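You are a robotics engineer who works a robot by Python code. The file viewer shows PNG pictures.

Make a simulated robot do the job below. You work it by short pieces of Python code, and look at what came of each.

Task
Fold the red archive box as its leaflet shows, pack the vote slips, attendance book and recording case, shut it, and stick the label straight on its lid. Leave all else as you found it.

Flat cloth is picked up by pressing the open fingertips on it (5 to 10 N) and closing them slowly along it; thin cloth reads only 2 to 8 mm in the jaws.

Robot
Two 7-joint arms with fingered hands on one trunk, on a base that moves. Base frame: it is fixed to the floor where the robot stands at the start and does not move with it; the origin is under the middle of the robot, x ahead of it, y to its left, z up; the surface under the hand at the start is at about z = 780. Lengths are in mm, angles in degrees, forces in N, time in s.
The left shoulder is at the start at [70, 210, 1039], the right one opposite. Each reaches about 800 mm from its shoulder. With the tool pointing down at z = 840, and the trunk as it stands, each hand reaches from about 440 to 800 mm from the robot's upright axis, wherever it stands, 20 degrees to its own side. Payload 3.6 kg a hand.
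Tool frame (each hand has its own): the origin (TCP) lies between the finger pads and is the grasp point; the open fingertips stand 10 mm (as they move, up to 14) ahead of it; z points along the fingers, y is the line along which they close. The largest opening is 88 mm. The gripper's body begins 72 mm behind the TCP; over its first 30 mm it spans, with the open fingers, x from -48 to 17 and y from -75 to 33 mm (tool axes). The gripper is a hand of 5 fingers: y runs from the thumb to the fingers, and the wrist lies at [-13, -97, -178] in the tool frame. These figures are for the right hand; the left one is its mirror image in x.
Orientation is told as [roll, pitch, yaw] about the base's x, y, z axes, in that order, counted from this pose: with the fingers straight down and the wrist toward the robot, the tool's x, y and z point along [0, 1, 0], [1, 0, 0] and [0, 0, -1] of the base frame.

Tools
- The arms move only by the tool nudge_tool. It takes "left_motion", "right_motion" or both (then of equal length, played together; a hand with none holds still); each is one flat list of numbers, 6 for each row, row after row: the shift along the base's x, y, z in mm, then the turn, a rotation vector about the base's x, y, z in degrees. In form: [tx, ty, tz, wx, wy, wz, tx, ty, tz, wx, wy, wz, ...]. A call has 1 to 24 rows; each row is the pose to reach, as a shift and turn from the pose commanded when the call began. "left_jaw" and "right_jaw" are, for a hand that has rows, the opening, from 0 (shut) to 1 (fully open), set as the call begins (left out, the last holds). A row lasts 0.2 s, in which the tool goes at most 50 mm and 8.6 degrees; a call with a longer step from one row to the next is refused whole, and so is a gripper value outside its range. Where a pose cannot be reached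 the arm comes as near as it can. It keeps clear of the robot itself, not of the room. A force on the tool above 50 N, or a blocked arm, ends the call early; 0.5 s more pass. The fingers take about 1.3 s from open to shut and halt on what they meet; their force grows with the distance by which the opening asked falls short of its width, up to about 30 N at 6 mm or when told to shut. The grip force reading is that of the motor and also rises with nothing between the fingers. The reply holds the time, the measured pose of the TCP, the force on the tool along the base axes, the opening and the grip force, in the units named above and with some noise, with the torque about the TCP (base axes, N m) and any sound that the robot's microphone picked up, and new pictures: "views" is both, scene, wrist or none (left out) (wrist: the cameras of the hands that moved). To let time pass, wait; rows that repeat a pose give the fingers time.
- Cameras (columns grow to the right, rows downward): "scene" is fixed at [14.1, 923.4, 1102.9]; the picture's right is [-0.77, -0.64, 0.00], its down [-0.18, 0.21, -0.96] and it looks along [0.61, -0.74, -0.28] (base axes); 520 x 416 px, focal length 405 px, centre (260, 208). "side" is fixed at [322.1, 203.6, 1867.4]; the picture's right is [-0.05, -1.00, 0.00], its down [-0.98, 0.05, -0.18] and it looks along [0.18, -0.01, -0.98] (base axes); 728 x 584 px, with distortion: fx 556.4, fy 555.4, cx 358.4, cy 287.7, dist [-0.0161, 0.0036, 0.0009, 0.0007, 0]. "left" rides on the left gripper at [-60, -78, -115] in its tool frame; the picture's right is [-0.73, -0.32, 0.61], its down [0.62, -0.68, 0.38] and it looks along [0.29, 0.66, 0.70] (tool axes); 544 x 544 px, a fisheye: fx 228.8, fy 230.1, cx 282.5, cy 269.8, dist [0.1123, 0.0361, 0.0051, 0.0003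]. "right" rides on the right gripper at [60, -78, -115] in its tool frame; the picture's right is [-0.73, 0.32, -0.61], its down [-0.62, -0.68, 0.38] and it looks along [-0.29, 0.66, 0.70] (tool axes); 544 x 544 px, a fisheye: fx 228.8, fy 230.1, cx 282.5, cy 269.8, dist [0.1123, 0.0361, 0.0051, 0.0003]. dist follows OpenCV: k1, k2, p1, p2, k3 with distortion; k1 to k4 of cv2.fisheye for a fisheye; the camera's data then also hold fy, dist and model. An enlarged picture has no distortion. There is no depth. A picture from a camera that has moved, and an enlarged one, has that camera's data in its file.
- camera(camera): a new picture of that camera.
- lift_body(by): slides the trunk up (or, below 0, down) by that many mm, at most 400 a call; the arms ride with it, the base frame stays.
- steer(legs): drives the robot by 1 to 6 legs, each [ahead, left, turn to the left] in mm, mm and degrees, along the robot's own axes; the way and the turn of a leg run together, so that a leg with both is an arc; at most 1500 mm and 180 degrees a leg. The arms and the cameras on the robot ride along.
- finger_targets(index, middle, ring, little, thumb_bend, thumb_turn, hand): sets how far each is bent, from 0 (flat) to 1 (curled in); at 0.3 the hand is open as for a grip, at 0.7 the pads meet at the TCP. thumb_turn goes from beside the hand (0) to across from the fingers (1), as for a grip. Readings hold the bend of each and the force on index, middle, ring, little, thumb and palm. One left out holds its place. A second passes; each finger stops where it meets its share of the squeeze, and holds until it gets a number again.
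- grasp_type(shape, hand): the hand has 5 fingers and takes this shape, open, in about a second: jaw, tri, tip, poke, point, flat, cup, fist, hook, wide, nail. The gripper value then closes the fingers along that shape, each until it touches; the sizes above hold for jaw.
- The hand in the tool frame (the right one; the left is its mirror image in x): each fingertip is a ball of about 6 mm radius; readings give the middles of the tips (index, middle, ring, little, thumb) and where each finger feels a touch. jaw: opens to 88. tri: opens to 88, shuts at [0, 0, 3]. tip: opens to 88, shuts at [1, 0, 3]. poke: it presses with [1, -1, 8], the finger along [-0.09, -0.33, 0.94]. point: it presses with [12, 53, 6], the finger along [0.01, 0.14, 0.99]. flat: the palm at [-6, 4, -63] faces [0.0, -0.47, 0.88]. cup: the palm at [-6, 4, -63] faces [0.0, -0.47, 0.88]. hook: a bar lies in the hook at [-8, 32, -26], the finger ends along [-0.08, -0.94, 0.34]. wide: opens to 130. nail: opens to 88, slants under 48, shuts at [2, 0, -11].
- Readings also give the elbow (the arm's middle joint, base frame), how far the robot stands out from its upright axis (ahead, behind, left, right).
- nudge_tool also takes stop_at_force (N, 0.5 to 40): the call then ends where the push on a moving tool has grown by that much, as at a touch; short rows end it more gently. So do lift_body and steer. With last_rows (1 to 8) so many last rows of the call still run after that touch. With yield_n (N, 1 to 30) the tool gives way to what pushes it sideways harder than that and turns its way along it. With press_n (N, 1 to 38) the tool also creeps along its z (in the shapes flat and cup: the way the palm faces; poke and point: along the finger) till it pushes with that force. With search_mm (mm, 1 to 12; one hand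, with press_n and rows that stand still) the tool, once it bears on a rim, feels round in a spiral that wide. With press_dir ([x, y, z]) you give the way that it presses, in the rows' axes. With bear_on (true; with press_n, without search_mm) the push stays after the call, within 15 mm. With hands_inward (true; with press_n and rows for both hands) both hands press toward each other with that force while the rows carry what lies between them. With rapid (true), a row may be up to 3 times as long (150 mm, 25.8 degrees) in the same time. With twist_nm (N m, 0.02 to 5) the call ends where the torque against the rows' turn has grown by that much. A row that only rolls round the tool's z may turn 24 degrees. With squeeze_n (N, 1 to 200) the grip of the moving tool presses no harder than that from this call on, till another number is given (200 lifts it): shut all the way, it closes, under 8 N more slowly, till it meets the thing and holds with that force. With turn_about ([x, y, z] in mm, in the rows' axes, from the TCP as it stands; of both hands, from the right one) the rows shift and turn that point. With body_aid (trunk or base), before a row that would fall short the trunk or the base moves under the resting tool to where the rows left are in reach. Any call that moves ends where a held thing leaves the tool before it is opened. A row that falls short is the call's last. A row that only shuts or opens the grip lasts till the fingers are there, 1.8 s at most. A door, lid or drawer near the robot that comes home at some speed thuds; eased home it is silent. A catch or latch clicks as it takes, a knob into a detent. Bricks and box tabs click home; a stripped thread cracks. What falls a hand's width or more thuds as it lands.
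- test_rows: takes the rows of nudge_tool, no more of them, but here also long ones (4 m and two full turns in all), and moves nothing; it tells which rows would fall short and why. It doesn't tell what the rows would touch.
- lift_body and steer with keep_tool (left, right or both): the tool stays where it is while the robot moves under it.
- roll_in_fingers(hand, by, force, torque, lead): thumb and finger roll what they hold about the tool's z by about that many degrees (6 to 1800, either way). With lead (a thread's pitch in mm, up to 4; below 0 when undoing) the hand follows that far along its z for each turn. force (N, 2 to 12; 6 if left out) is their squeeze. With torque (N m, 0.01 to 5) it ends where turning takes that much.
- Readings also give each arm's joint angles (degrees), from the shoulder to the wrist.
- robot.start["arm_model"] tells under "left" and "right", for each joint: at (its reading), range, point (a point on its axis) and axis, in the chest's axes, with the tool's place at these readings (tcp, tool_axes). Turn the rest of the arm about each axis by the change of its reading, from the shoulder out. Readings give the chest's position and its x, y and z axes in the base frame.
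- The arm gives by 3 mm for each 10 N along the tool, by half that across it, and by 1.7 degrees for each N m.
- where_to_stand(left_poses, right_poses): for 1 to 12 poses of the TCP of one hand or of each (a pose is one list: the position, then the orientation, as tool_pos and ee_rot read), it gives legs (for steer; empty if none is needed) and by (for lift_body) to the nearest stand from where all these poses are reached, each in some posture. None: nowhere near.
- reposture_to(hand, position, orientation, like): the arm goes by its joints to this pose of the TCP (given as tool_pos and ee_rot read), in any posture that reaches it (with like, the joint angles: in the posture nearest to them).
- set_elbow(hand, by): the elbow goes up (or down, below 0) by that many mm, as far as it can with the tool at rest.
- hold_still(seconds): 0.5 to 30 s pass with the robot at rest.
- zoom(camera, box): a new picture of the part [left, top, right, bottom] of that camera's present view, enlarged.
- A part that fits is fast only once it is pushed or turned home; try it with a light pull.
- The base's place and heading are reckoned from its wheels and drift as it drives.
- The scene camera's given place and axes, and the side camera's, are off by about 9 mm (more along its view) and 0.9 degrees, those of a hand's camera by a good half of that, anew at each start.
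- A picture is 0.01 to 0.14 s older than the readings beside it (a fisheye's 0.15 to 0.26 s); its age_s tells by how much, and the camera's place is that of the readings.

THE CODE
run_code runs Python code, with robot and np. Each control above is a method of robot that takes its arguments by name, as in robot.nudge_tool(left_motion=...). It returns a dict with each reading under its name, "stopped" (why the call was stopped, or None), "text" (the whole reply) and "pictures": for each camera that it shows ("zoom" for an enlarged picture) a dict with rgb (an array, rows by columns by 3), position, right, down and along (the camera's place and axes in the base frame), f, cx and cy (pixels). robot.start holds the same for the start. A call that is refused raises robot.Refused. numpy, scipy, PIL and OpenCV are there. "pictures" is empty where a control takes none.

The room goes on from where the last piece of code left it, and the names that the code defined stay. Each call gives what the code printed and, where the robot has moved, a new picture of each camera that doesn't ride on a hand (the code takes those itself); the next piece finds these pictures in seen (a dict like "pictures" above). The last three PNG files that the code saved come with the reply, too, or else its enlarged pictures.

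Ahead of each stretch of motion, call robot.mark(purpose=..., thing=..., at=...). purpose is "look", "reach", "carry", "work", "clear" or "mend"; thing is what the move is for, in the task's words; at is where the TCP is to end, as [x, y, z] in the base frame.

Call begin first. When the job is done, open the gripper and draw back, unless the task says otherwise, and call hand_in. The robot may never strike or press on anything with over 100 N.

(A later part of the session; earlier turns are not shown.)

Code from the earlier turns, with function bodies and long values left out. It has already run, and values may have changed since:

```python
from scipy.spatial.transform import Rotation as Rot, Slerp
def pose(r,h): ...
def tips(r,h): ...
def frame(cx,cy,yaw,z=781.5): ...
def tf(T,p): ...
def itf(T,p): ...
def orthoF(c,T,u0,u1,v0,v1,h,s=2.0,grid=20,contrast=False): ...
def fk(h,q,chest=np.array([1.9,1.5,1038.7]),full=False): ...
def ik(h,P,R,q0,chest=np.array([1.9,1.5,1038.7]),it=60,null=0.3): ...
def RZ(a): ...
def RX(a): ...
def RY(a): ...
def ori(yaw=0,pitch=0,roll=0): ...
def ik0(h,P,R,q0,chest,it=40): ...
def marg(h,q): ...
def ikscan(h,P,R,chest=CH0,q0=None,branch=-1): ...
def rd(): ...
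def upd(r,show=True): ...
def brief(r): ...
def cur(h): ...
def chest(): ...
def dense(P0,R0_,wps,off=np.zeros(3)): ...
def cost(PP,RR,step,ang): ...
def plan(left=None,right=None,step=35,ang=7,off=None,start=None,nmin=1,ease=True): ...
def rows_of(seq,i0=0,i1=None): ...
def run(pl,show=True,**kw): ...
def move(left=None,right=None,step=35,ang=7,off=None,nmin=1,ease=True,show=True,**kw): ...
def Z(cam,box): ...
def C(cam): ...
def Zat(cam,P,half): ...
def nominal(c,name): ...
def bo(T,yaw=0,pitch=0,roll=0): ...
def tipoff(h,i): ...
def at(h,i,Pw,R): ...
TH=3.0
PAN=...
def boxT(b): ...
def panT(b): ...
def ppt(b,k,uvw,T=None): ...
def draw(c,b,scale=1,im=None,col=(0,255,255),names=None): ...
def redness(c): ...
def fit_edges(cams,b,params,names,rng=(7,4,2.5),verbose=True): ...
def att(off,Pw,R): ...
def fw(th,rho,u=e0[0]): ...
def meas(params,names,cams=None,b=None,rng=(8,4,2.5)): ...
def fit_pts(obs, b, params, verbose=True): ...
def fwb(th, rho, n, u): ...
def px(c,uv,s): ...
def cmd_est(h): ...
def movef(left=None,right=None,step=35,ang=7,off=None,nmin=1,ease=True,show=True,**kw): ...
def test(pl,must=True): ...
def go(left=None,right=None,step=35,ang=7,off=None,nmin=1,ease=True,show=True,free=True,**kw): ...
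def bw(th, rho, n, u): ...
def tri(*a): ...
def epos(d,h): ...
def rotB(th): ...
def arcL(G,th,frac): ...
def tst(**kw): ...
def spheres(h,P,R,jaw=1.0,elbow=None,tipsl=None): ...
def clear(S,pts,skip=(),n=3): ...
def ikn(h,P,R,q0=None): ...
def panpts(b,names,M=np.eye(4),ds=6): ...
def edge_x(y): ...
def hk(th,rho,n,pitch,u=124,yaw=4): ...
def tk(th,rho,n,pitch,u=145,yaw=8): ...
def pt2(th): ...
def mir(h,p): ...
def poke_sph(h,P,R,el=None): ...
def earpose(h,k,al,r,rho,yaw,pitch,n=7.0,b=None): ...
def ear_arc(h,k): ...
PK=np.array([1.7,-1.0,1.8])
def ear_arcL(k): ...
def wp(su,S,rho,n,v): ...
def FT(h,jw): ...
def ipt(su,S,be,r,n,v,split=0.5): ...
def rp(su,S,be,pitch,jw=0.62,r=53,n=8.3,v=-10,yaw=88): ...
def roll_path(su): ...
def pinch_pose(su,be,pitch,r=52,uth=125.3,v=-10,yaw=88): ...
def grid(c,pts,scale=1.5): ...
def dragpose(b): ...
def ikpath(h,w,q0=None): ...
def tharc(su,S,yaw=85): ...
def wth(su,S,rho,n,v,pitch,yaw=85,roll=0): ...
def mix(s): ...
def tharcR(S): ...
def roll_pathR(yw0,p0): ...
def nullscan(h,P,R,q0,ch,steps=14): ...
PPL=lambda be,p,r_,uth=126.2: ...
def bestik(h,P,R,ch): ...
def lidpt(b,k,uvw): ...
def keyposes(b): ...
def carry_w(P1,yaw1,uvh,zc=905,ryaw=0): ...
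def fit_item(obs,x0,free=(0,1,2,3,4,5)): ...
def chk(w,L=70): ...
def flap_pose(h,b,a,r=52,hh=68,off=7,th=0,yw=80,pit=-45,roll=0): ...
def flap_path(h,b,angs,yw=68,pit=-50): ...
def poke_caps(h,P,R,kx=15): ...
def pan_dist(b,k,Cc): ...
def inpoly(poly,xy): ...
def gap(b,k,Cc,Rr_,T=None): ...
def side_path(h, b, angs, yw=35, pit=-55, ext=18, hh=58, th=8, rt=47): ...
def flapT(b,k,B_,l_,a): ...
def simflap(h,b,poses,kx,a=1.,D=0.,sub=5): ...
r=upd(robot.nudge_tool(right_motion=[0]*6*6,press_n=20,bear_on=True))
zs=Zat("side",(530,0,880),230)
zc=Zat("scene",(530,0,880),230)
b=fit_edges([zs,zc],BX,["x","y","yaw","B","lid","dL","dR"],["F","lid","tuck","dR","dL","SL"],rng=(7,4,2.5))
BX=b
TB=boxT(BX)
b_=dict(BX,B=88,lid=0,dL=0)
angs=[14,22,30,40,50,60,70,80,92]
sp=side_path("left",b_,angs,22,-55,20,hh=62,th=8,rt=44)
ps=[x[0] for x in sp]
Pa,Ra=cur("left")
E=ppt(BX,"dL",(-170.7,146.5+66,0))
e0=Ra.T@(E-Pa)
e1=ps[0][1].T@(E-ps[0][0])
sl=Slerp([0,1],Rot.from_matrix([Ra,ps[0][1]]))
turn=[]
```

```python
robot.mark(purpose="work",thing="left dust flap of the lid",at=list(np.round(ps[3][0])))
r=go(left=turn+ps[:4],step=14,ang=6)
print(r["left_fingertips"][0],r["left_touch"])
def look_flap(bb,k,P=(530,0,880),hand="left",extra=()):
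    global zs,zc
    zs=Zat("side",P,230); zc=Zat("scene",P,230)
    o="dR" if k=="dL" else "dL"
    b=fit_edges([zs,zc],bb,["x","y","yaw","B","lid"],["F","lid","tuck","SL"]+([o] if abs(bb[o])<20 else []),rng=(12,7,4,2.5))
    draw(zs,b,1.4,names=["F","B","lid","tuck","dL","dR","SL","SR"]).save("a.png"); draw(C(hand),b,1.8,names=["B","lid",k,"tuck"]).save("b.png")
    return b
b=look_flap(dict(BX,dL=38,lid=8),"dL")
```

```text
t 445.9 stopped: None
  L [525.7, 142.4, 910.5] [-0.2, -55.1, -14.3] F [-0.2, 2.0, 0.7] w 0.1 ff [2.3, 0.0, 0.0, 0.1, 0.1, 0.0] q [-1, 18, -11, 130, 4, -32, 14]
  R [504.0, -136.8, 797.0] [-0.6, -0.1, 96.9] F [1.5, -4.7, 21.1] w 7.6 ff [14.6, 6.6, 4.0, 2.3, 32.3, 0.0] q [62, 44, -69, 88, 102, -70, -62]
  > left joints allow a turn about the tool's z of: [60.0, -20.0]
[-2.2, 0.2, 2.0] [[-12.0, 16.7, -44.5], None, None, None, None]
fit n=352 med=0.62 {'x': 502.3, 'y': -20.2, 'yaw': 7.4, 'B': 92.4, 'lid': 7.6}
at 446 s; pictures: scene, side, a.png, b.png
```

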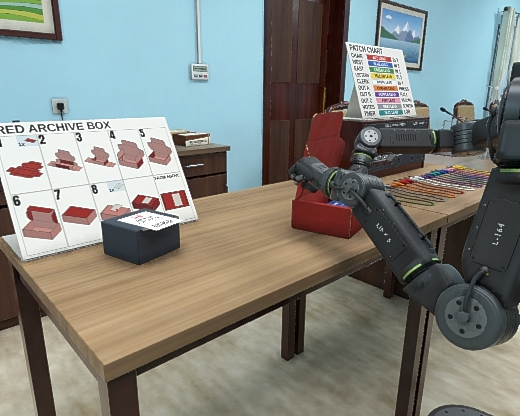

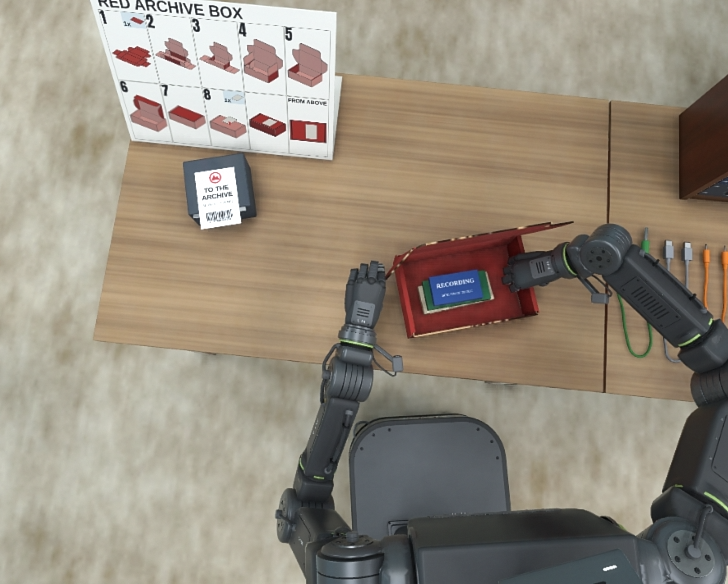

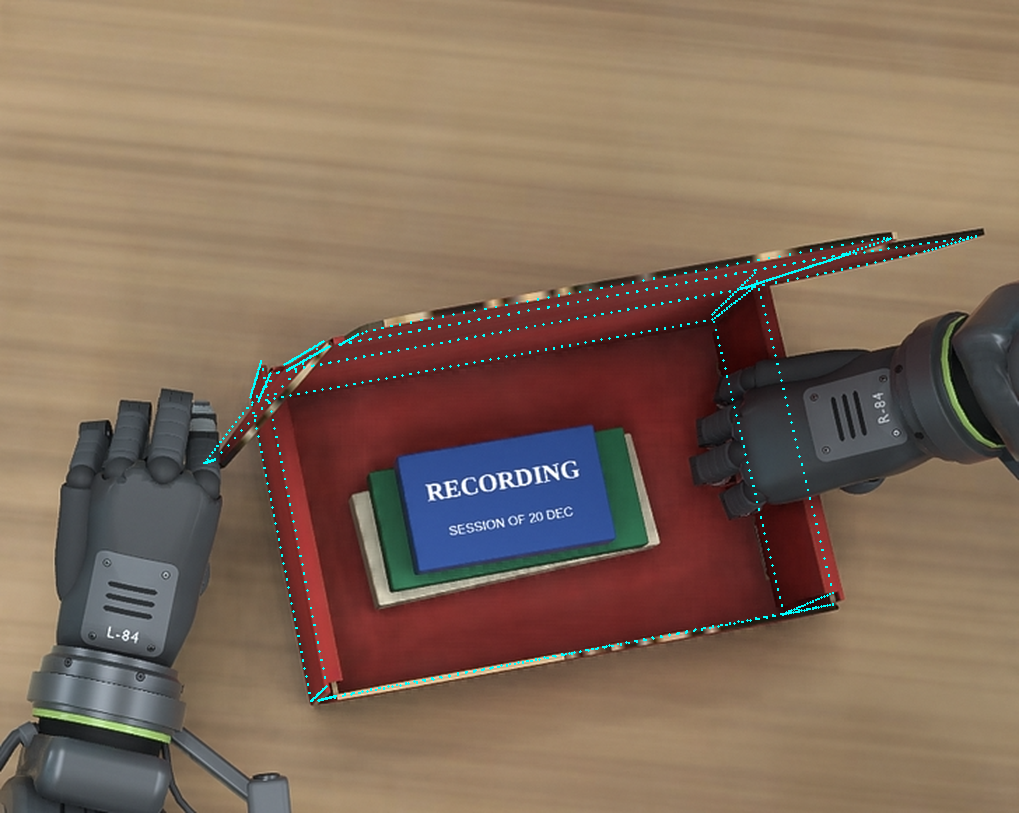

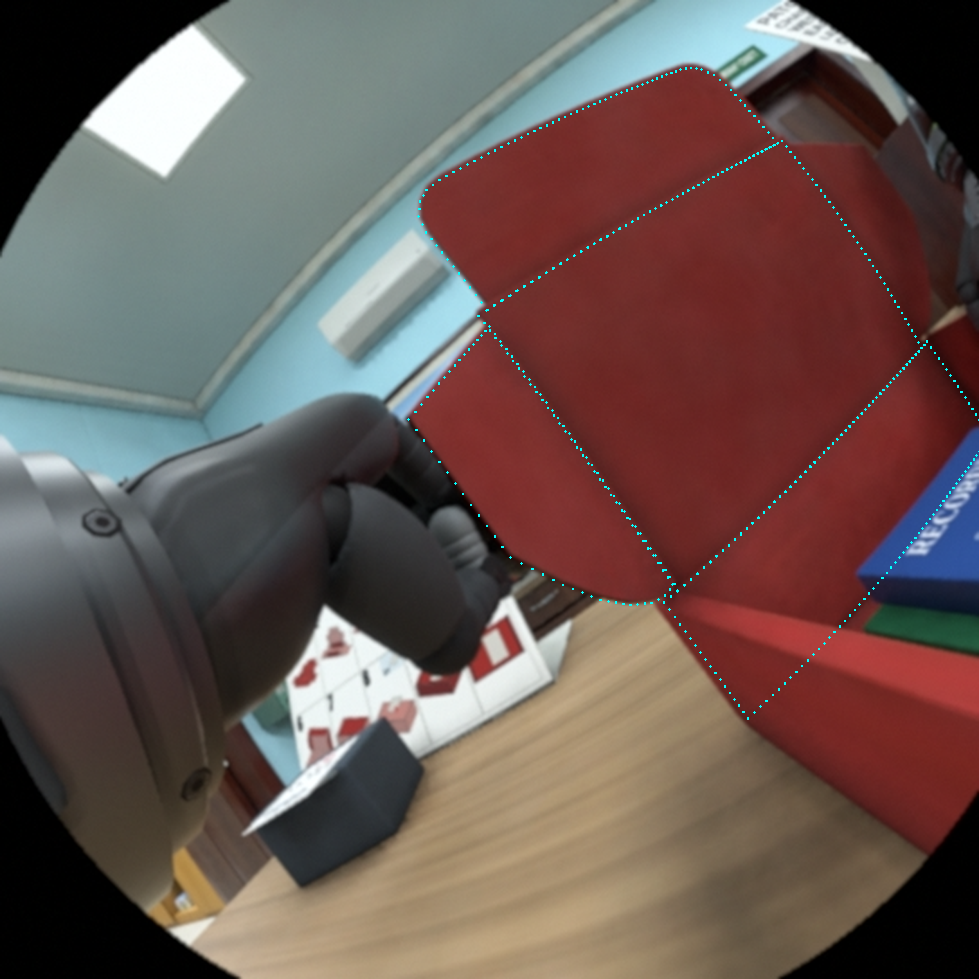

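```python
print(rd()["left_elbow"])
b2=dict(b_,B=87)
more=[flap_pose("left",b2,a,r=r_,hh=62,off=6,th=th,yw=22,pit=-55)[0] for a,r_,th in ((103,43,-2),(114,42,-4))]
robot.mark(purpose="work",thing="left dust flap of the lid",at=list(np.round(more[-1][0])))
r=go(left=ps[4:]+more,step=11,ang=6)
print(r["left_fingertips"][0],r["left_touch"],r["left_elbow"])
b=look_flap(dict(BX,dL=110,lid=-3,B=87),"dL")
```

```text
[91.5, 297.8, 798.7]
t 448.2 stopped: None
  L [534.5, 84.5, 919.5] [0.2, -54.8, -14.7] F [-1.0, 2.5, -0.7] w 0.1 ff [2.9, 0.0, 0.0, 0.1, 0.0, 0.0] q [5, 12, -20, 128, -8, -38, 19]
  R [504.1, -136.8, 796.9] [-0.6, -0.1, 96.8] F [0.2, -4.6, 20.0] w 7.6 ff [14.8, 6.6, 3.8, 2.0, 31.9, 0.0] q [62, 44, -69, 88, 102, -70, -62]
  > left joints allow a turn about the tool's z of: [280.0, -20.0]
[-1.7, -1.3, 1.8] [[-4.1, 1.3, 8.9], None, None, None, None] [119.1, 262.9, 792.5]
fit n=303 med=0.40 {'x': 504.6, 'y': -26.8, 'yaw': 6.9, 'B': 89.5, 'lid': -2.7}
at 448 s; pictures: scene, side, a.png, b.png
```

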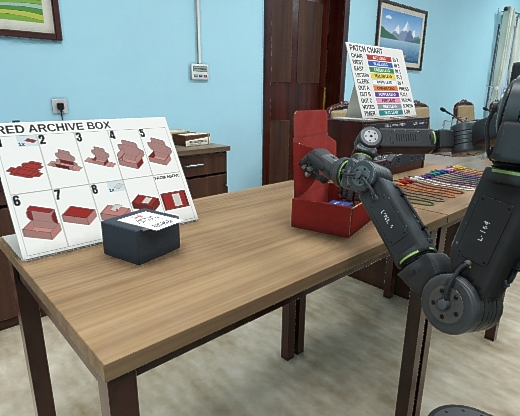

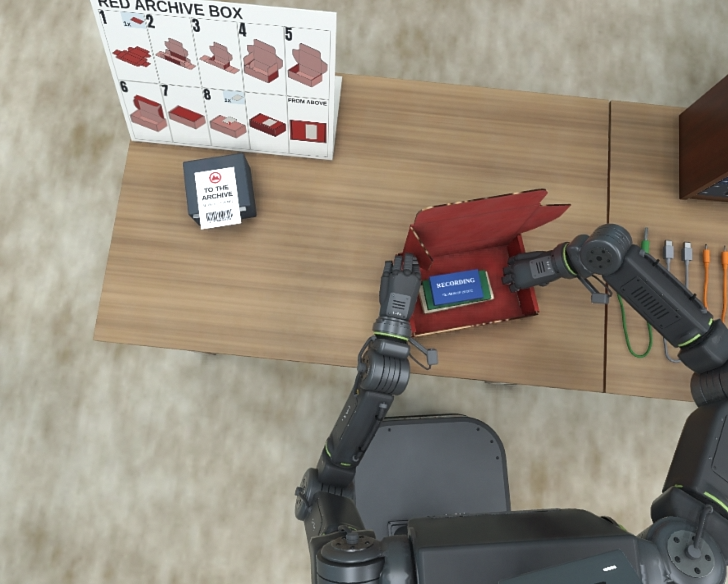

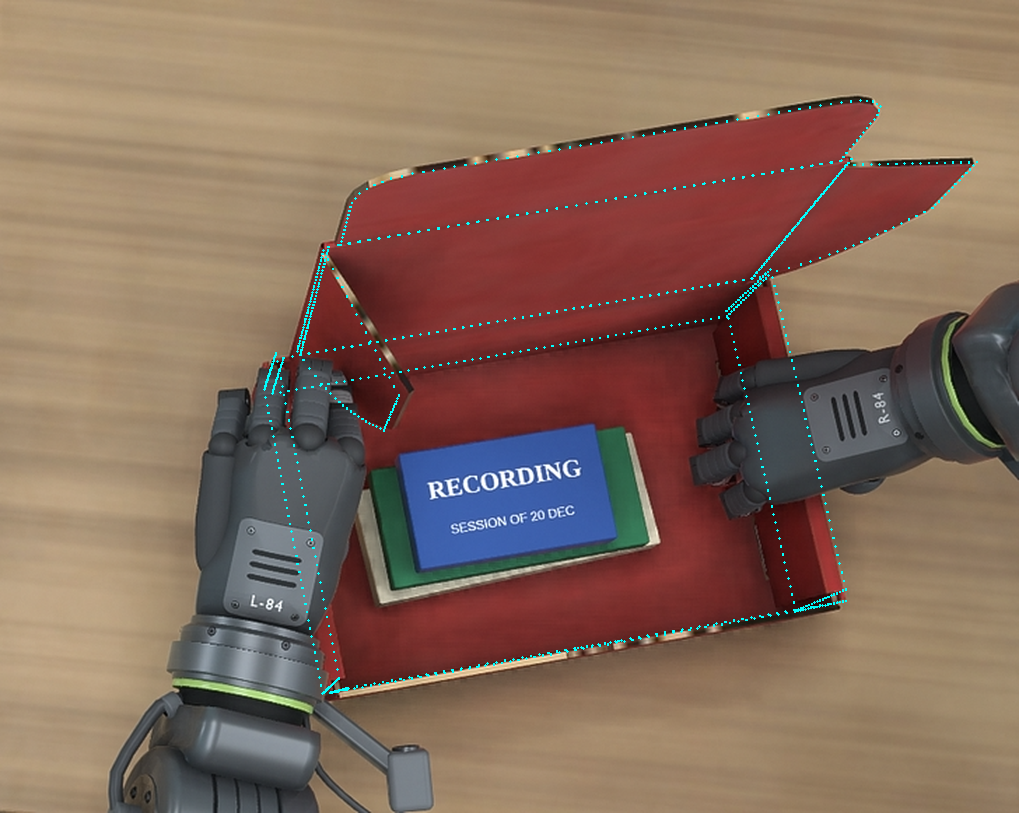

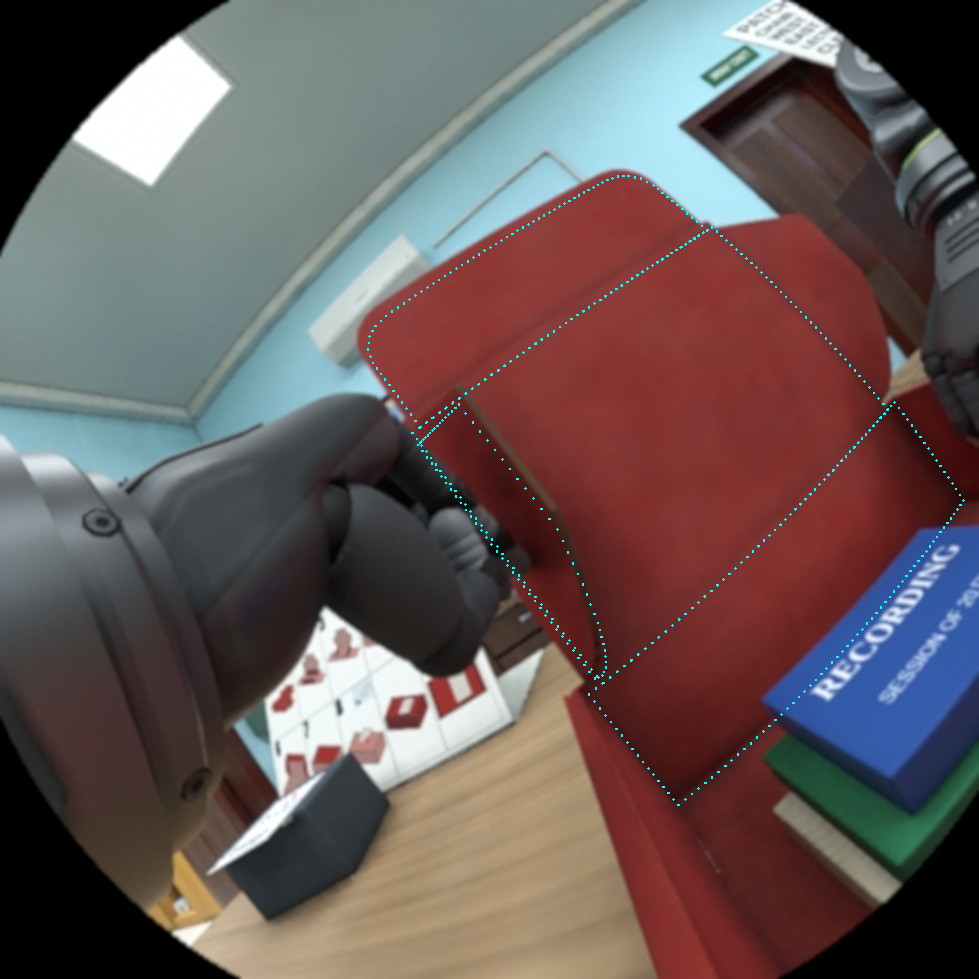

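```python
more=[flap_pose("left",b2,a,r=r_,hh=hh,off=5,th=th,yw=22,pit=-55)[0] for a,r_,th,hh in ((124,42,-4,60),(133,42,-5,58),(139,42,-6,57))]
robot.mark(purpose="work",thing="left dust flap of the lid",at=list(np.round(more[-1][0])))
r=go(left=more,step=7,ang=6)
print(r["left_fingertips"][0],r["left_touch"],r["left_elbow"])
b=look_flap(dict(BX,dL=135,lid=-5,B=87),"dL")
```

```text
t 449.6 stopped: None
  L [545.2, 68.8, 917.7] [0.2, -54.8, -14.7] F [-2.0, 1.6, -0.1] w 0.1 ff [2.8, 0.0, 0.0, 0.0, 0.0, 0.1] q [8, 12, -24, 124, -14, -38, 25]
  R [503.6, -135.6, 796.7] [-0.6, -0.2, 96.7] F [2.5, -2.1, 20.0] w 7.8 ff [16.2, 7.2, 3.3, 0.9, 30.4, 0.1] q [62, 44, -69, 88, 102, -70, -62]
  > left joints allow a turn about the tool's z of: [280.0, -20.0]
[-1.1, 2.8, 2.8] [[-3.9, 4.8, 10.6], None, None, None, None] [136.7, 263.6, 794.2]
fit n=374 med=0.57 {'x': 507.2, 'y': -19.5, 'yaw': 3.3, 'B': 85.9, 'lid': -0.9}
at 450 s; pictures: scene, side, a.png, b.png
```

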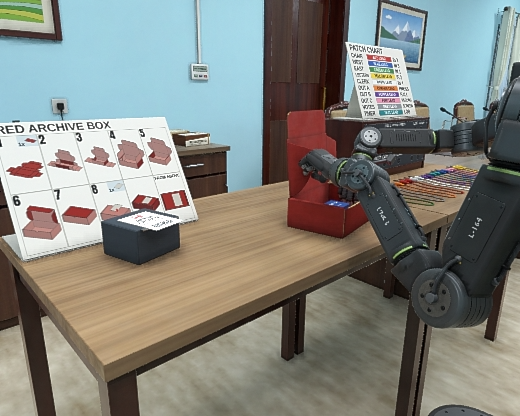

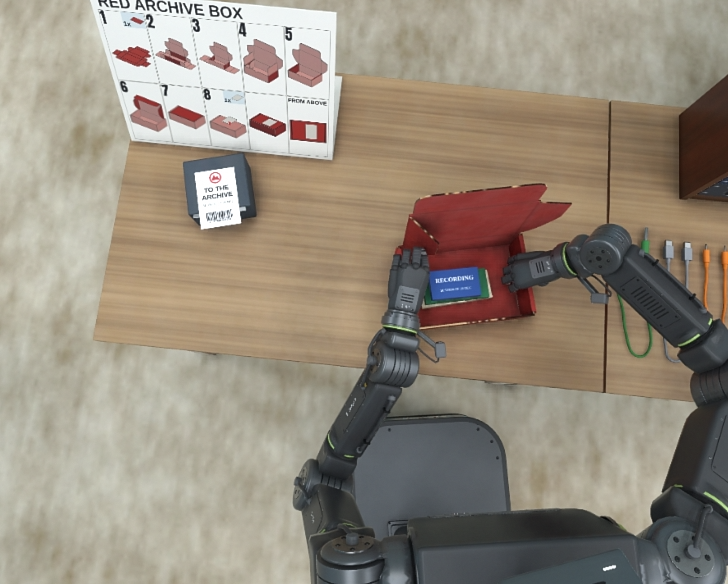

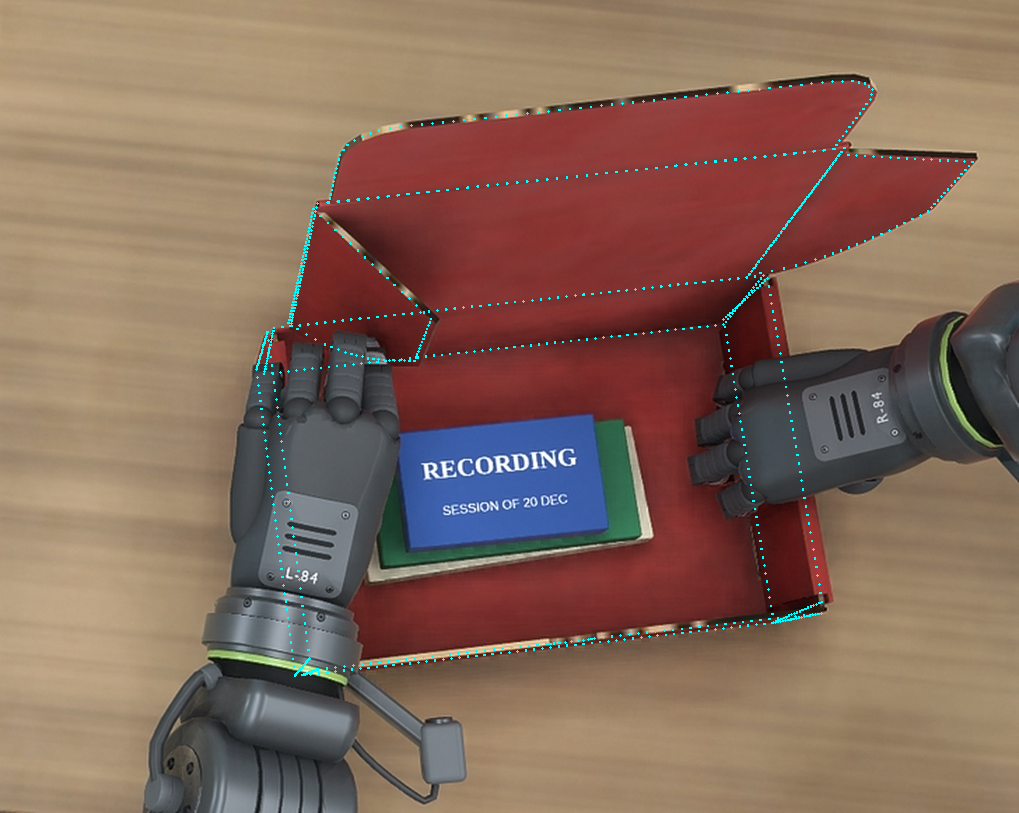

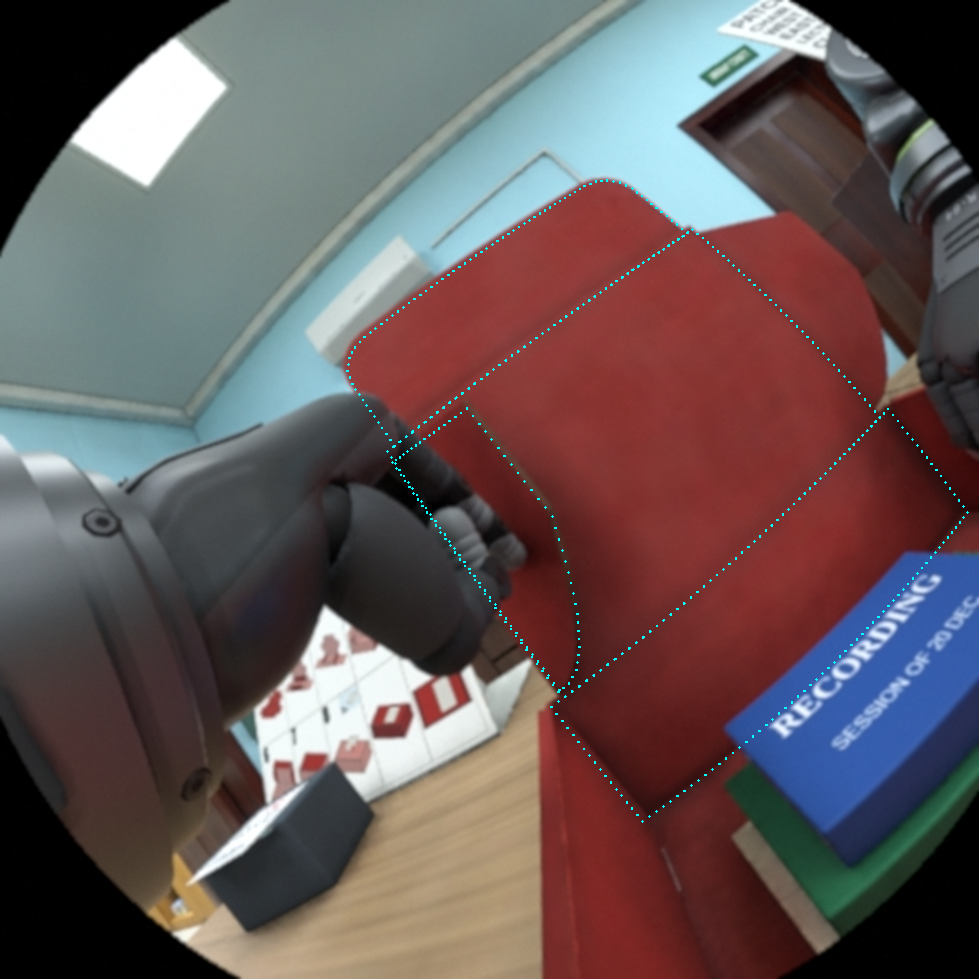

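```python
BX=dict(b,dL=137); TB=boxT(BX); b2=dict(BX,B=86,lid=0)
Pa,Ra=cur("left"); print(np.round(itf(TB,tips(rd(),"left")[0]),1), np.round(itf(panT(BX)["dL"],tips(rd(),"left")[0]),1))
back=[att(mir("left",PK),ppt(dict(b2,dL=a),"dL",(-(107.7+r_),146.5+hh,-off)),Ra) for a,r_,hh,off in ((122,44,59,6),(105,45,60,6),(92,47,60,7))]
Rh=bo(TB,-42,-24,0)
Ph=tf(TB,[-22,-3,49.8+6])
w=back+[(tf(TB,[-116,8,134]),bo(TB,-21,-52,0)),(tf(TB,[-92,-14,126]),bo(TB,-27,-44,0)),(tf(TB,[-50,-12,104]),bo(TB,-37,-31,0)),att(mir("left",PK),Ph+[0,0,22],Rh),att(mir("left",PK),Ph+[0,0,4],Rh)]
print(tst(left=w)); q=None
Pr,Rr=cur("right"); SR_=spheres("right",Pr,Rr,0.1,rd()["right_elbow"])
for P,R in w:
    q,e,el=ikn("left",P,R,q); S=poke_sph("left",P,R,el)+[("tip",P+R@mir("left",PK),6)]
    print(np.round(itf(TB,P)),np.round(q).astype(int),clear(S,panpts(dict(b2,dL=100),list(PAN)),n=3),round(min(np.linalg.norm(a[1]-c[1])-a[2]-c[2] for a in S for c in SR_)))
# right flap path, for the gap between the hands
spR=side_path("right",dict(b2,dL=100,dR=0,B=88),[-10,0,14,30,50,70,92],22,-55,20,hh=62,th=8,rt=44); psR=[x[0] for x in spR]+[flap_pose("right",b2,a,r=42,hh=58,off=5,th=-3,yw=22,pit=-55)[0] for a in (115,138)]
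SLh=poke_sph("left",*w[-1],el)
for P,R in psR:
    S=poke_sph("right",P,R); print(np.round(itf(TB,P)),round(bestik("right",P,R,chest())[-1][0]),round(bestik("right",P,R,chest())[1][0]),round(min(np.linalg.norm(a[1]-c[1])-a[2]-c[2] for a in S for c in SLh)))
```

```text
[-83.7  46.5 138.4] [-152.1  209.2  -11. ]
every row is in reach
[-93.  43. 136.] [  7  13 -23 125 -13 -37  26] [('idx', -4), ('mid', -1), ('tht', 2)] 173
[-105.   39.  137.] [  6  16 -22 126 -11 -37  26] [('tip', -2), ('idx', 0), ('tht', 7)] 185
[-116.   37.  138.] [  6  18 -21 127 -10 -37  26] [('tip', 9), ('idx', 11), ('thk', 14)] 196
[-116.    8.  134.] [  3  22 -21 133  -6 -40  26] [('tip', 19), ('idx', 22), ('mid', 34)] 199
[-92. -14. 126.] [  8  26 -26 135   3 -50  25] [('mid', 34), ('ring', 34), ('idx', 35)] 177
[-50. -12. 104.] [ 22  27 -35 129  19 -60  21] [('lit', 16), ('ring', 29), ('mid', 43)] 131
[-23.  -2.  80.] [ 28  24 -40 120  26 -63  17] [('lit', 26), ('palm', 40), ('th', 41)] 99
[-23.  -2.  62.] [ 26  25 -40 119  25 -60  16] [('lit', 30), ('th', 31), ('palm', 39)] 95
[182. 105. 136.] 40 40 185
[173. 101. 136.] 39 39 177
[171.  79. 136.] 33 33 180
[164.  57. 132.] 29 29 170
[150.  40. 129.] 25 25 154
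[132.  32. 133.] 22 22 136
[116.  32. 136.] 21 21 122
[ 98.  47. 137.] 24 24 105
[ 83.  54. 136.] 25 25 91
at 450 s; pictures: scene, side
```

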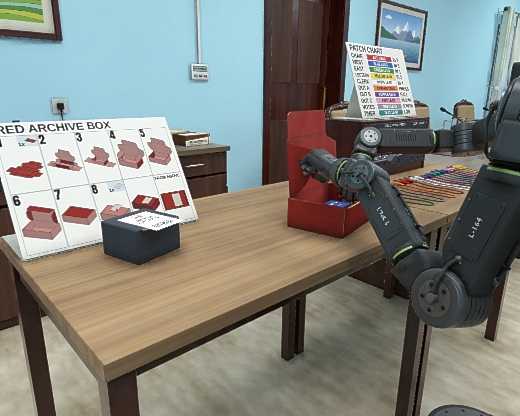

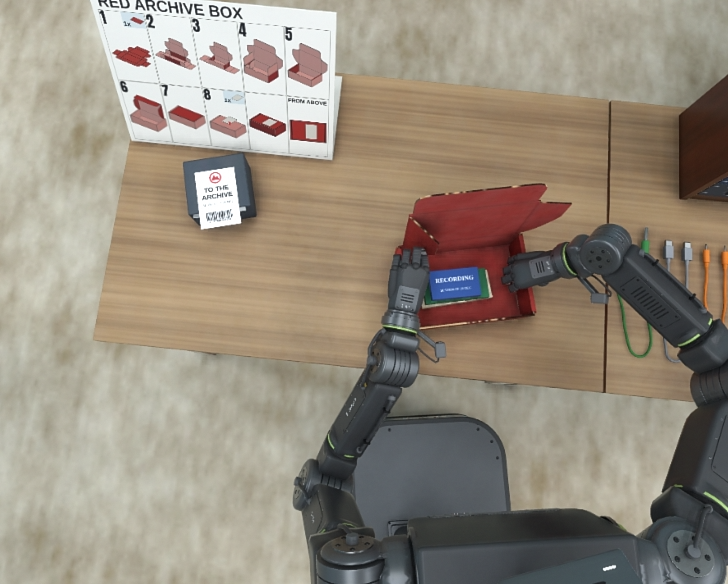

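```python
robot.mark(purpose="clear",thing="left dust flap of the lid",at=list(np.round(w[3][0])))
w[2]=(w[2][0]+TB[:3,0]*-3,w[2][1])
r=go(left=w[:4],step=12,ang=6)
zs=Zat("side",(530,0,880),230); zc=Zat("scene",(530,0,880),230); cl=C("left")
b=fit_edges([zs,zc],dict(BX,dL=100),["x","y","yaw","B","lid"],["F","lid","tuck","SL","dR"],rng=(12,7,4,2.5))
im=draw(zs,dict(b,dL=90),1.4,names=["dL"],col=(255,255,0)); draw(zs,dict(b,dL=100),1.4,im=im,names=["F","B","lid","tuck","dL","dR"]).save("a.png")
im=draw(cl,dict(b,dL=90),1.8,names=["dL"],col=(255,255,0)); draw(cl,b,1.8,im=im,names=["B","lid","dL","tuck"]).save("b.png")
```

```text
t 452.1 stopped: None
  L [510.4, 97.8, 912.1] [-0.3, -52.5, -17.8] F [-0.1, 0.2, 0.9] w 0.1 ff [0.0, 0.1, 0.0, 0.1, 0.0, 0.0] q [3, 22, -21, 132, -5, -39, 26]
  R [503.7, -135.7, 796.5] [-0.7, -0.4, 96.8] F [1.7, -1.6, 20.8] w 7.9 ff [16.5, 7.3, 3.7, 1.2, 30.2, 0.0] q [62, 44, -69, 88, 102, -70, -62]
  > left joints allow a turn about the tool's z of: [270.0, -30.0]
fit n=407 med=0.59 {'x': 507.2, 'y': -19.3, 'yaw': 3.3, 'B': 85.3, 'lid': 0.3}
at 452 s; pictures: scene, side, a.png, b.png
```

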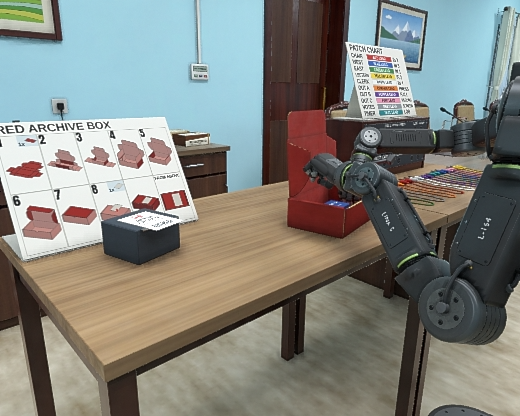

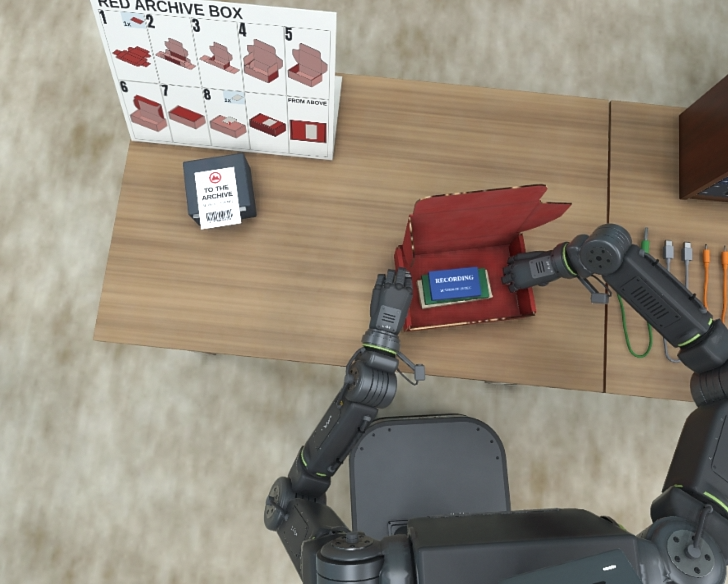

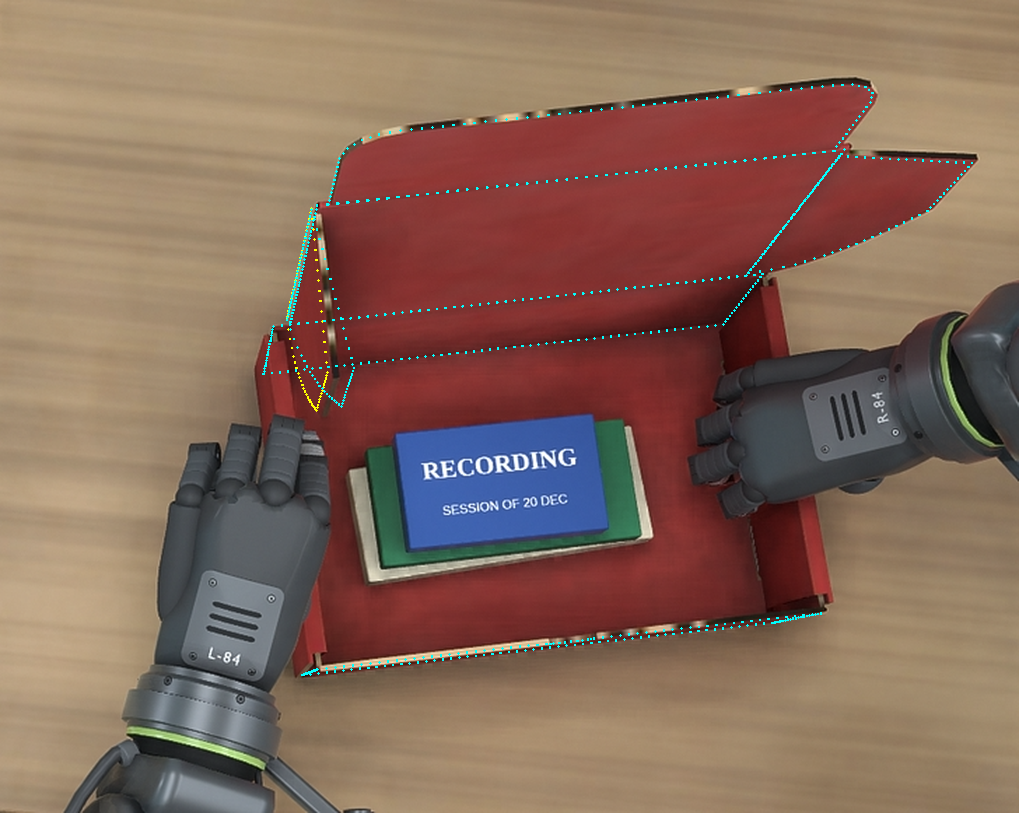

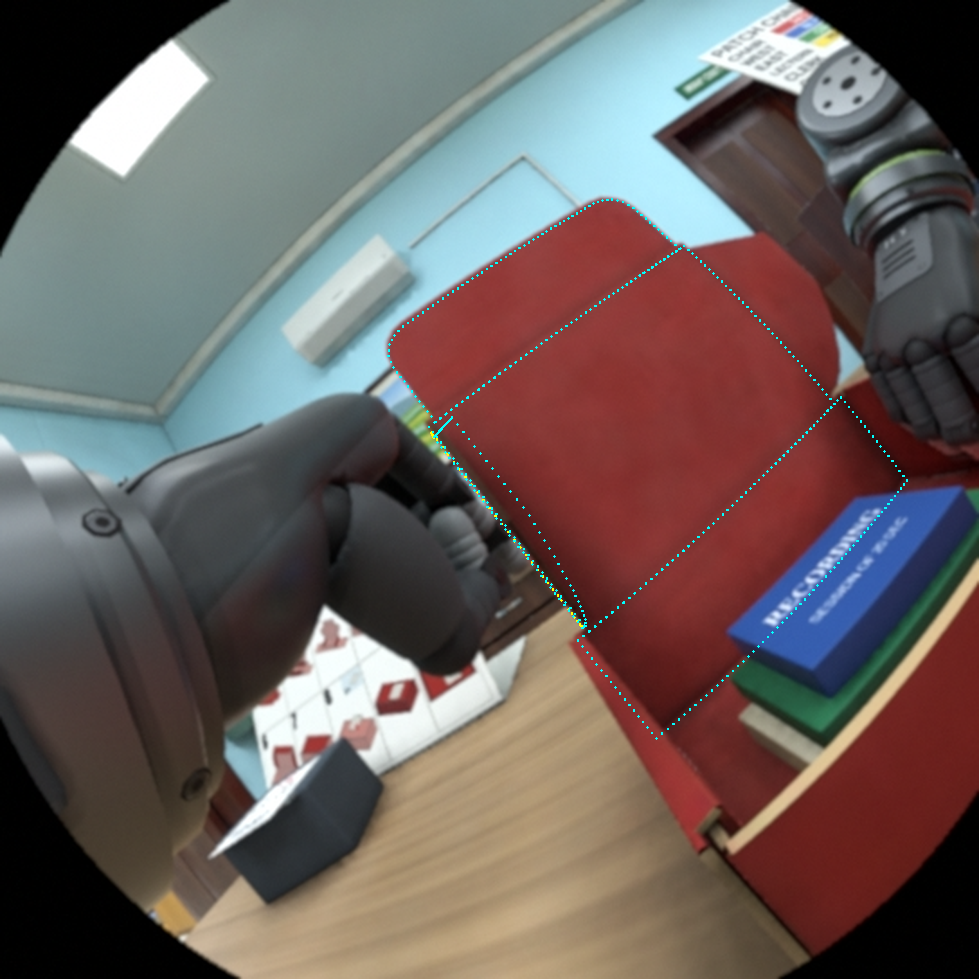

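```python
BX=dict(b,dL=92); TB=boxT(BX); b2=dict(BX,B=86,lid=0)
wl=w[4:]
Pr,Rr=cur("right")
Rs=bo(TB,22,-55,0)
wr=[(Pr+[0,0,40],Rr),(Pr+[0,-3,82],bo(TB,88,-5,0)),(tf(TB,[155,-12,122]),bo(TB,66,-22,0)),(tf(TB,[195,5,136]),bo(TB,42,-42,0)),(tf(TB,[205,40,138]),Rs)]
print(tst(left=wl,right=wr))
pts=panpts(BX,list(PAN)); q=None
PP,RR=dense(Pr,Rr,wr,np.zeros(3))
for i in np.linspace(0,len(PP)-1,12).astype(int):
    R=RR[i].as_matrix() if hasattr(RR[i],"as_matrix") else RR[i]
    q,e,el=ikn("right",PP[i],R,q); S=spheres("right",PP[i],R,0.4,el); print(np.round(itf(TB,PP[i])),np.round(q).astype(int),np.round(el),clear(S,pts,n=2))
angs=[-10,0,8,16,24,32,40,50,60,70,80,92]
spR=side_path("right",dict(b2,dR=0,B=86),angs,24,-55,22,hh=62,th=8,rt=44); psR=[x[0] for x in spR]
for kx in (15,8): print(simflap("right",b2,psR,kx,a=0.5,D=0,sub=4))
print([np.round(itf(TB,p[0])).tolist() for p in psR])
```

```text
every row is in reach
[116. -10.  16.] [ 61  43 -69  88 102 -70 -62] [ 287. -401.  984.] [('f0', -3), ('f1', -2)]
[116. -10.  46.] [ 64  44 -68  90 103 -72 -60] [ 290. -405.  996.] [('tip0', 13), ('f0', 13)]
[117. -10.  79.] [ 66  46 -66  92 105 -73 -56] [ 287. -412. 1006.] [('tip0', 12), ('tip1', 13)]
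[120. -11. 102.] [ 66  48 -63  94 108 -70 -52] [ 277. -424. 1011.] [('tip1', 22), ('tip0', 22)]
[132. -11. 112.] [ 62  54 -60  99 110 -62 -49] [ 252. -446. 1009.] [('tip1', 31), ('tip0', 31)]
[148. -12. 119.] [ 57  60 -57 102 113 -53 -47] [ 224. -465. 1009.] [('tip0', 42), ('tip1', 43)]
[162. -12. 125.] [ 51  66 -54 107 116 -43 -47] [ 195. -481. 1011.] [('tip3', 52), ('f3', 52)]
[176.  -8. 130.] [ 45  70 -51 110 119 -32 -49] [ 170. -493. 1015.] [('tip3', 52), ('f3', 55)]
[190.  -0. 135.] [ 38  73 -48 112 125 -20 -54] [ 152. -499. 1016.] [('tip2', 54), ('tip3', 57)]
[197.   9. 136.] [ 31  74 -44 115 129  -8 -58] [ 141. -500. 1010.] [('tip2', 54), ('tip1', 54)]
[202.  22. 138.] [ 29  73 -45 117 128   5 -59] [ 141. -498. 1002.] [('tip1', 47), ('tip0', 49)]
[205.  40. 138.] [ 30  69 -49 117 128  19 -61] [ 150. -490.  987.] [('tip0', 35), ('tip1', 40)]
0(D0 r70 h65 #23) 9(D11 r71 h67 #28) 17(D13 r69 h69 #27) 24(D17 r66 h71 #26) 34(D18 r68 h73 #26) 40(D20 r63 h73 #25) 47(D22 r62 h75 #25) 57(D22 r61 h77 #25) 70(D14 r64 h71 #23) 71(D9 r60 h97 #11) 78(D9 r46 h82 #5) 91(D0 r52 h58 #0)
0(D0 r76 h95 #11) 6(D6 r69 h65 #25) 10(D11 r69 h67 #25) 20(D11 r70 h68 #25) 28(D16 r66 h69 #23) 35(D18 r65 h70 #23) 42(D19 r64 h71 #23) 52(D19 r67 h74 #25) 63(D18 r65 h76 #25) 72(D12 r67 h71 #23) 77(D11 r67 h72 #23) 91(D0 r52 h58 #0)
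[[180.0, 112.0, 136.0], [171.0, 108.0, 136.0], [170.0, 93.0, 137.0], [169.0, 79.0, 136.0], [166.0, 65.0, 133.0], [161.0, 57.0, 132.0], [156.0, 49.0, 130.0], [149.0, 42.0, 129.0], [139.0, 36.0, 131.0], [131.0, 32.0, 133.0], [125.0, 31.0, 135.0], [116.0, 32.0, 136.0]]
at 452 s; pictures: scene, side
```

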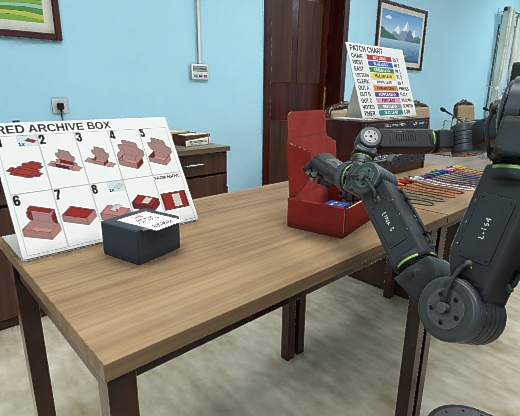

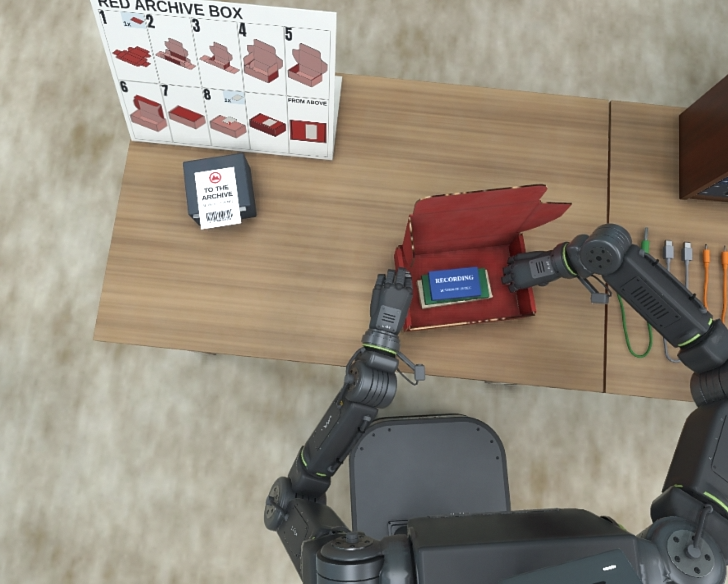

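```python
robot.mark(purpose="reach",thing="right dust flap (left finger holds the box by its contents)",at=list(np.round(wr[-1][0])))
st={h:cmd_est(h) for h in ("left","right")}
pl=plan(wl,wr,30,7,None,st,1,True); test(pl)
sr=pl["right"]; sl_=pl["left"]; z0=sr[0][0][2]
sr=[sr[0],(sr[0][0]+[0,0,4],sr[0][1]),(sr[0][0]+[0,0,7],sr[0][1])]+sr[1:]
sl_=[sl_[0]]*3+sl_[1:]
print(len(sr),len(sl_),np.round(sr[3][0]-sr[0][0]))
r=run({"left":sl_,"right":sr},right_jaw=0.36)
print(r["left_fingertips"][0],r["right_elbow"],r["left_elbow"])
if not r["stopped"]:
    r=upd(robot.nudge_tool(left_motion=[0]*6*5,press_n=12,press_dir=[0,0,-1],bear_on=True))
    r=upd(robot.grasp_type(shape="poke",hand="right"))
zs=Zat("side",(530,-40,880),250); zc=Zat("scene",(530,0,880),230)
b=fit_edges([zs,zc],BX,["x","y","yaw","B","lid"],["F","lid","tuck","SL","dR"],rng=(12,7,4,2.5))
draw(zs,b,1.4,names=["F","B","lid","tuck","dL","dR"]).save("a.png"); draw(C("right"),b,1.8,names=["B","lid","dL","dR","tuck"]).save("b.png")
```

```text
19 19 [ 0. -0. 15.]
t 457.2 stopped: None
  L [503.7, 3.8, 842.9] [0.0, -23.8, -38.7] F [-0.6, -0.3, 0.0] w 0.1 ff [0.1, 0.0, 0.0, 0.0, 0.0, 0.1] q [25, 23, -39, 120, 24, -61, 15]
  R [555.6, -222.0, 916.2] [0.9, -54.7, 25.2] F [0.5, 1.1, -0.4] w 31.1 ff [0.1, 0.0, 0.0, 0.0, 0.0, 0.0] q [20, 67, -37, 117, 133, 14, -69]
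  > left joints allow a turn about the tool's z of: [220.0, -40.0]
  > right joints allow a turn about the tool's z of: [50.0, -280.0]
[-2.2, 0.2, 1.6] [138.9, -485.4, 969.9] [216.0, 315.8, 839.8]
t 458.4 stopped: None
  L [501.9, 3.4, 833.6] [0.1, -24.5, -38.6] F [-2.7, 1.5, 15.5] w 0.1 ff [14.4, 0.0, 0.0, 0.1, 0.1, 0.0] q [24, 24, -39, 119, 23, -58, 15]
  R [556.7, -222.7, 917.3] [0.7, -54.7, 25.3] F [-0.2, 1.1, 0.4] w 31.1 ff [0.0, 0.0, 0.0, 0.0, 0.0, 0.0] q [20, 67, -38, 117, 133, 14, -69]
  > left joints allow a turn about the tool's z of: [220.0, -50.0]
t 460.0 stopped: None
  L [503.2, 2.3, 832.4] [0.1, -24.4, -38.8] F [0.7, 2.3, 12.9] w 0.1 ff [12.4, 0.1, 0.0, 0.1, 0.0, 0.0] q [24, 24, -39, 119, 23, -59, 15]
  R [557.0, -223.1, 917.2] [0.9, -54.8, 25.2] F [-0.1, 0.8, -0.2] w 0.0 ff [0.0, 0.0, 0.0, 0.1, 0.0, 0.1] q [20, 67, -38, 117, 133, 14, -69]
fit n=360 med=0.52 {'x': 507.0, 'y': -18.8, 'yaw': 3.4, 'B': 85.6, 'lid': -0.1}
at 460 s; pictures: scene, side, a.png, b.png
```

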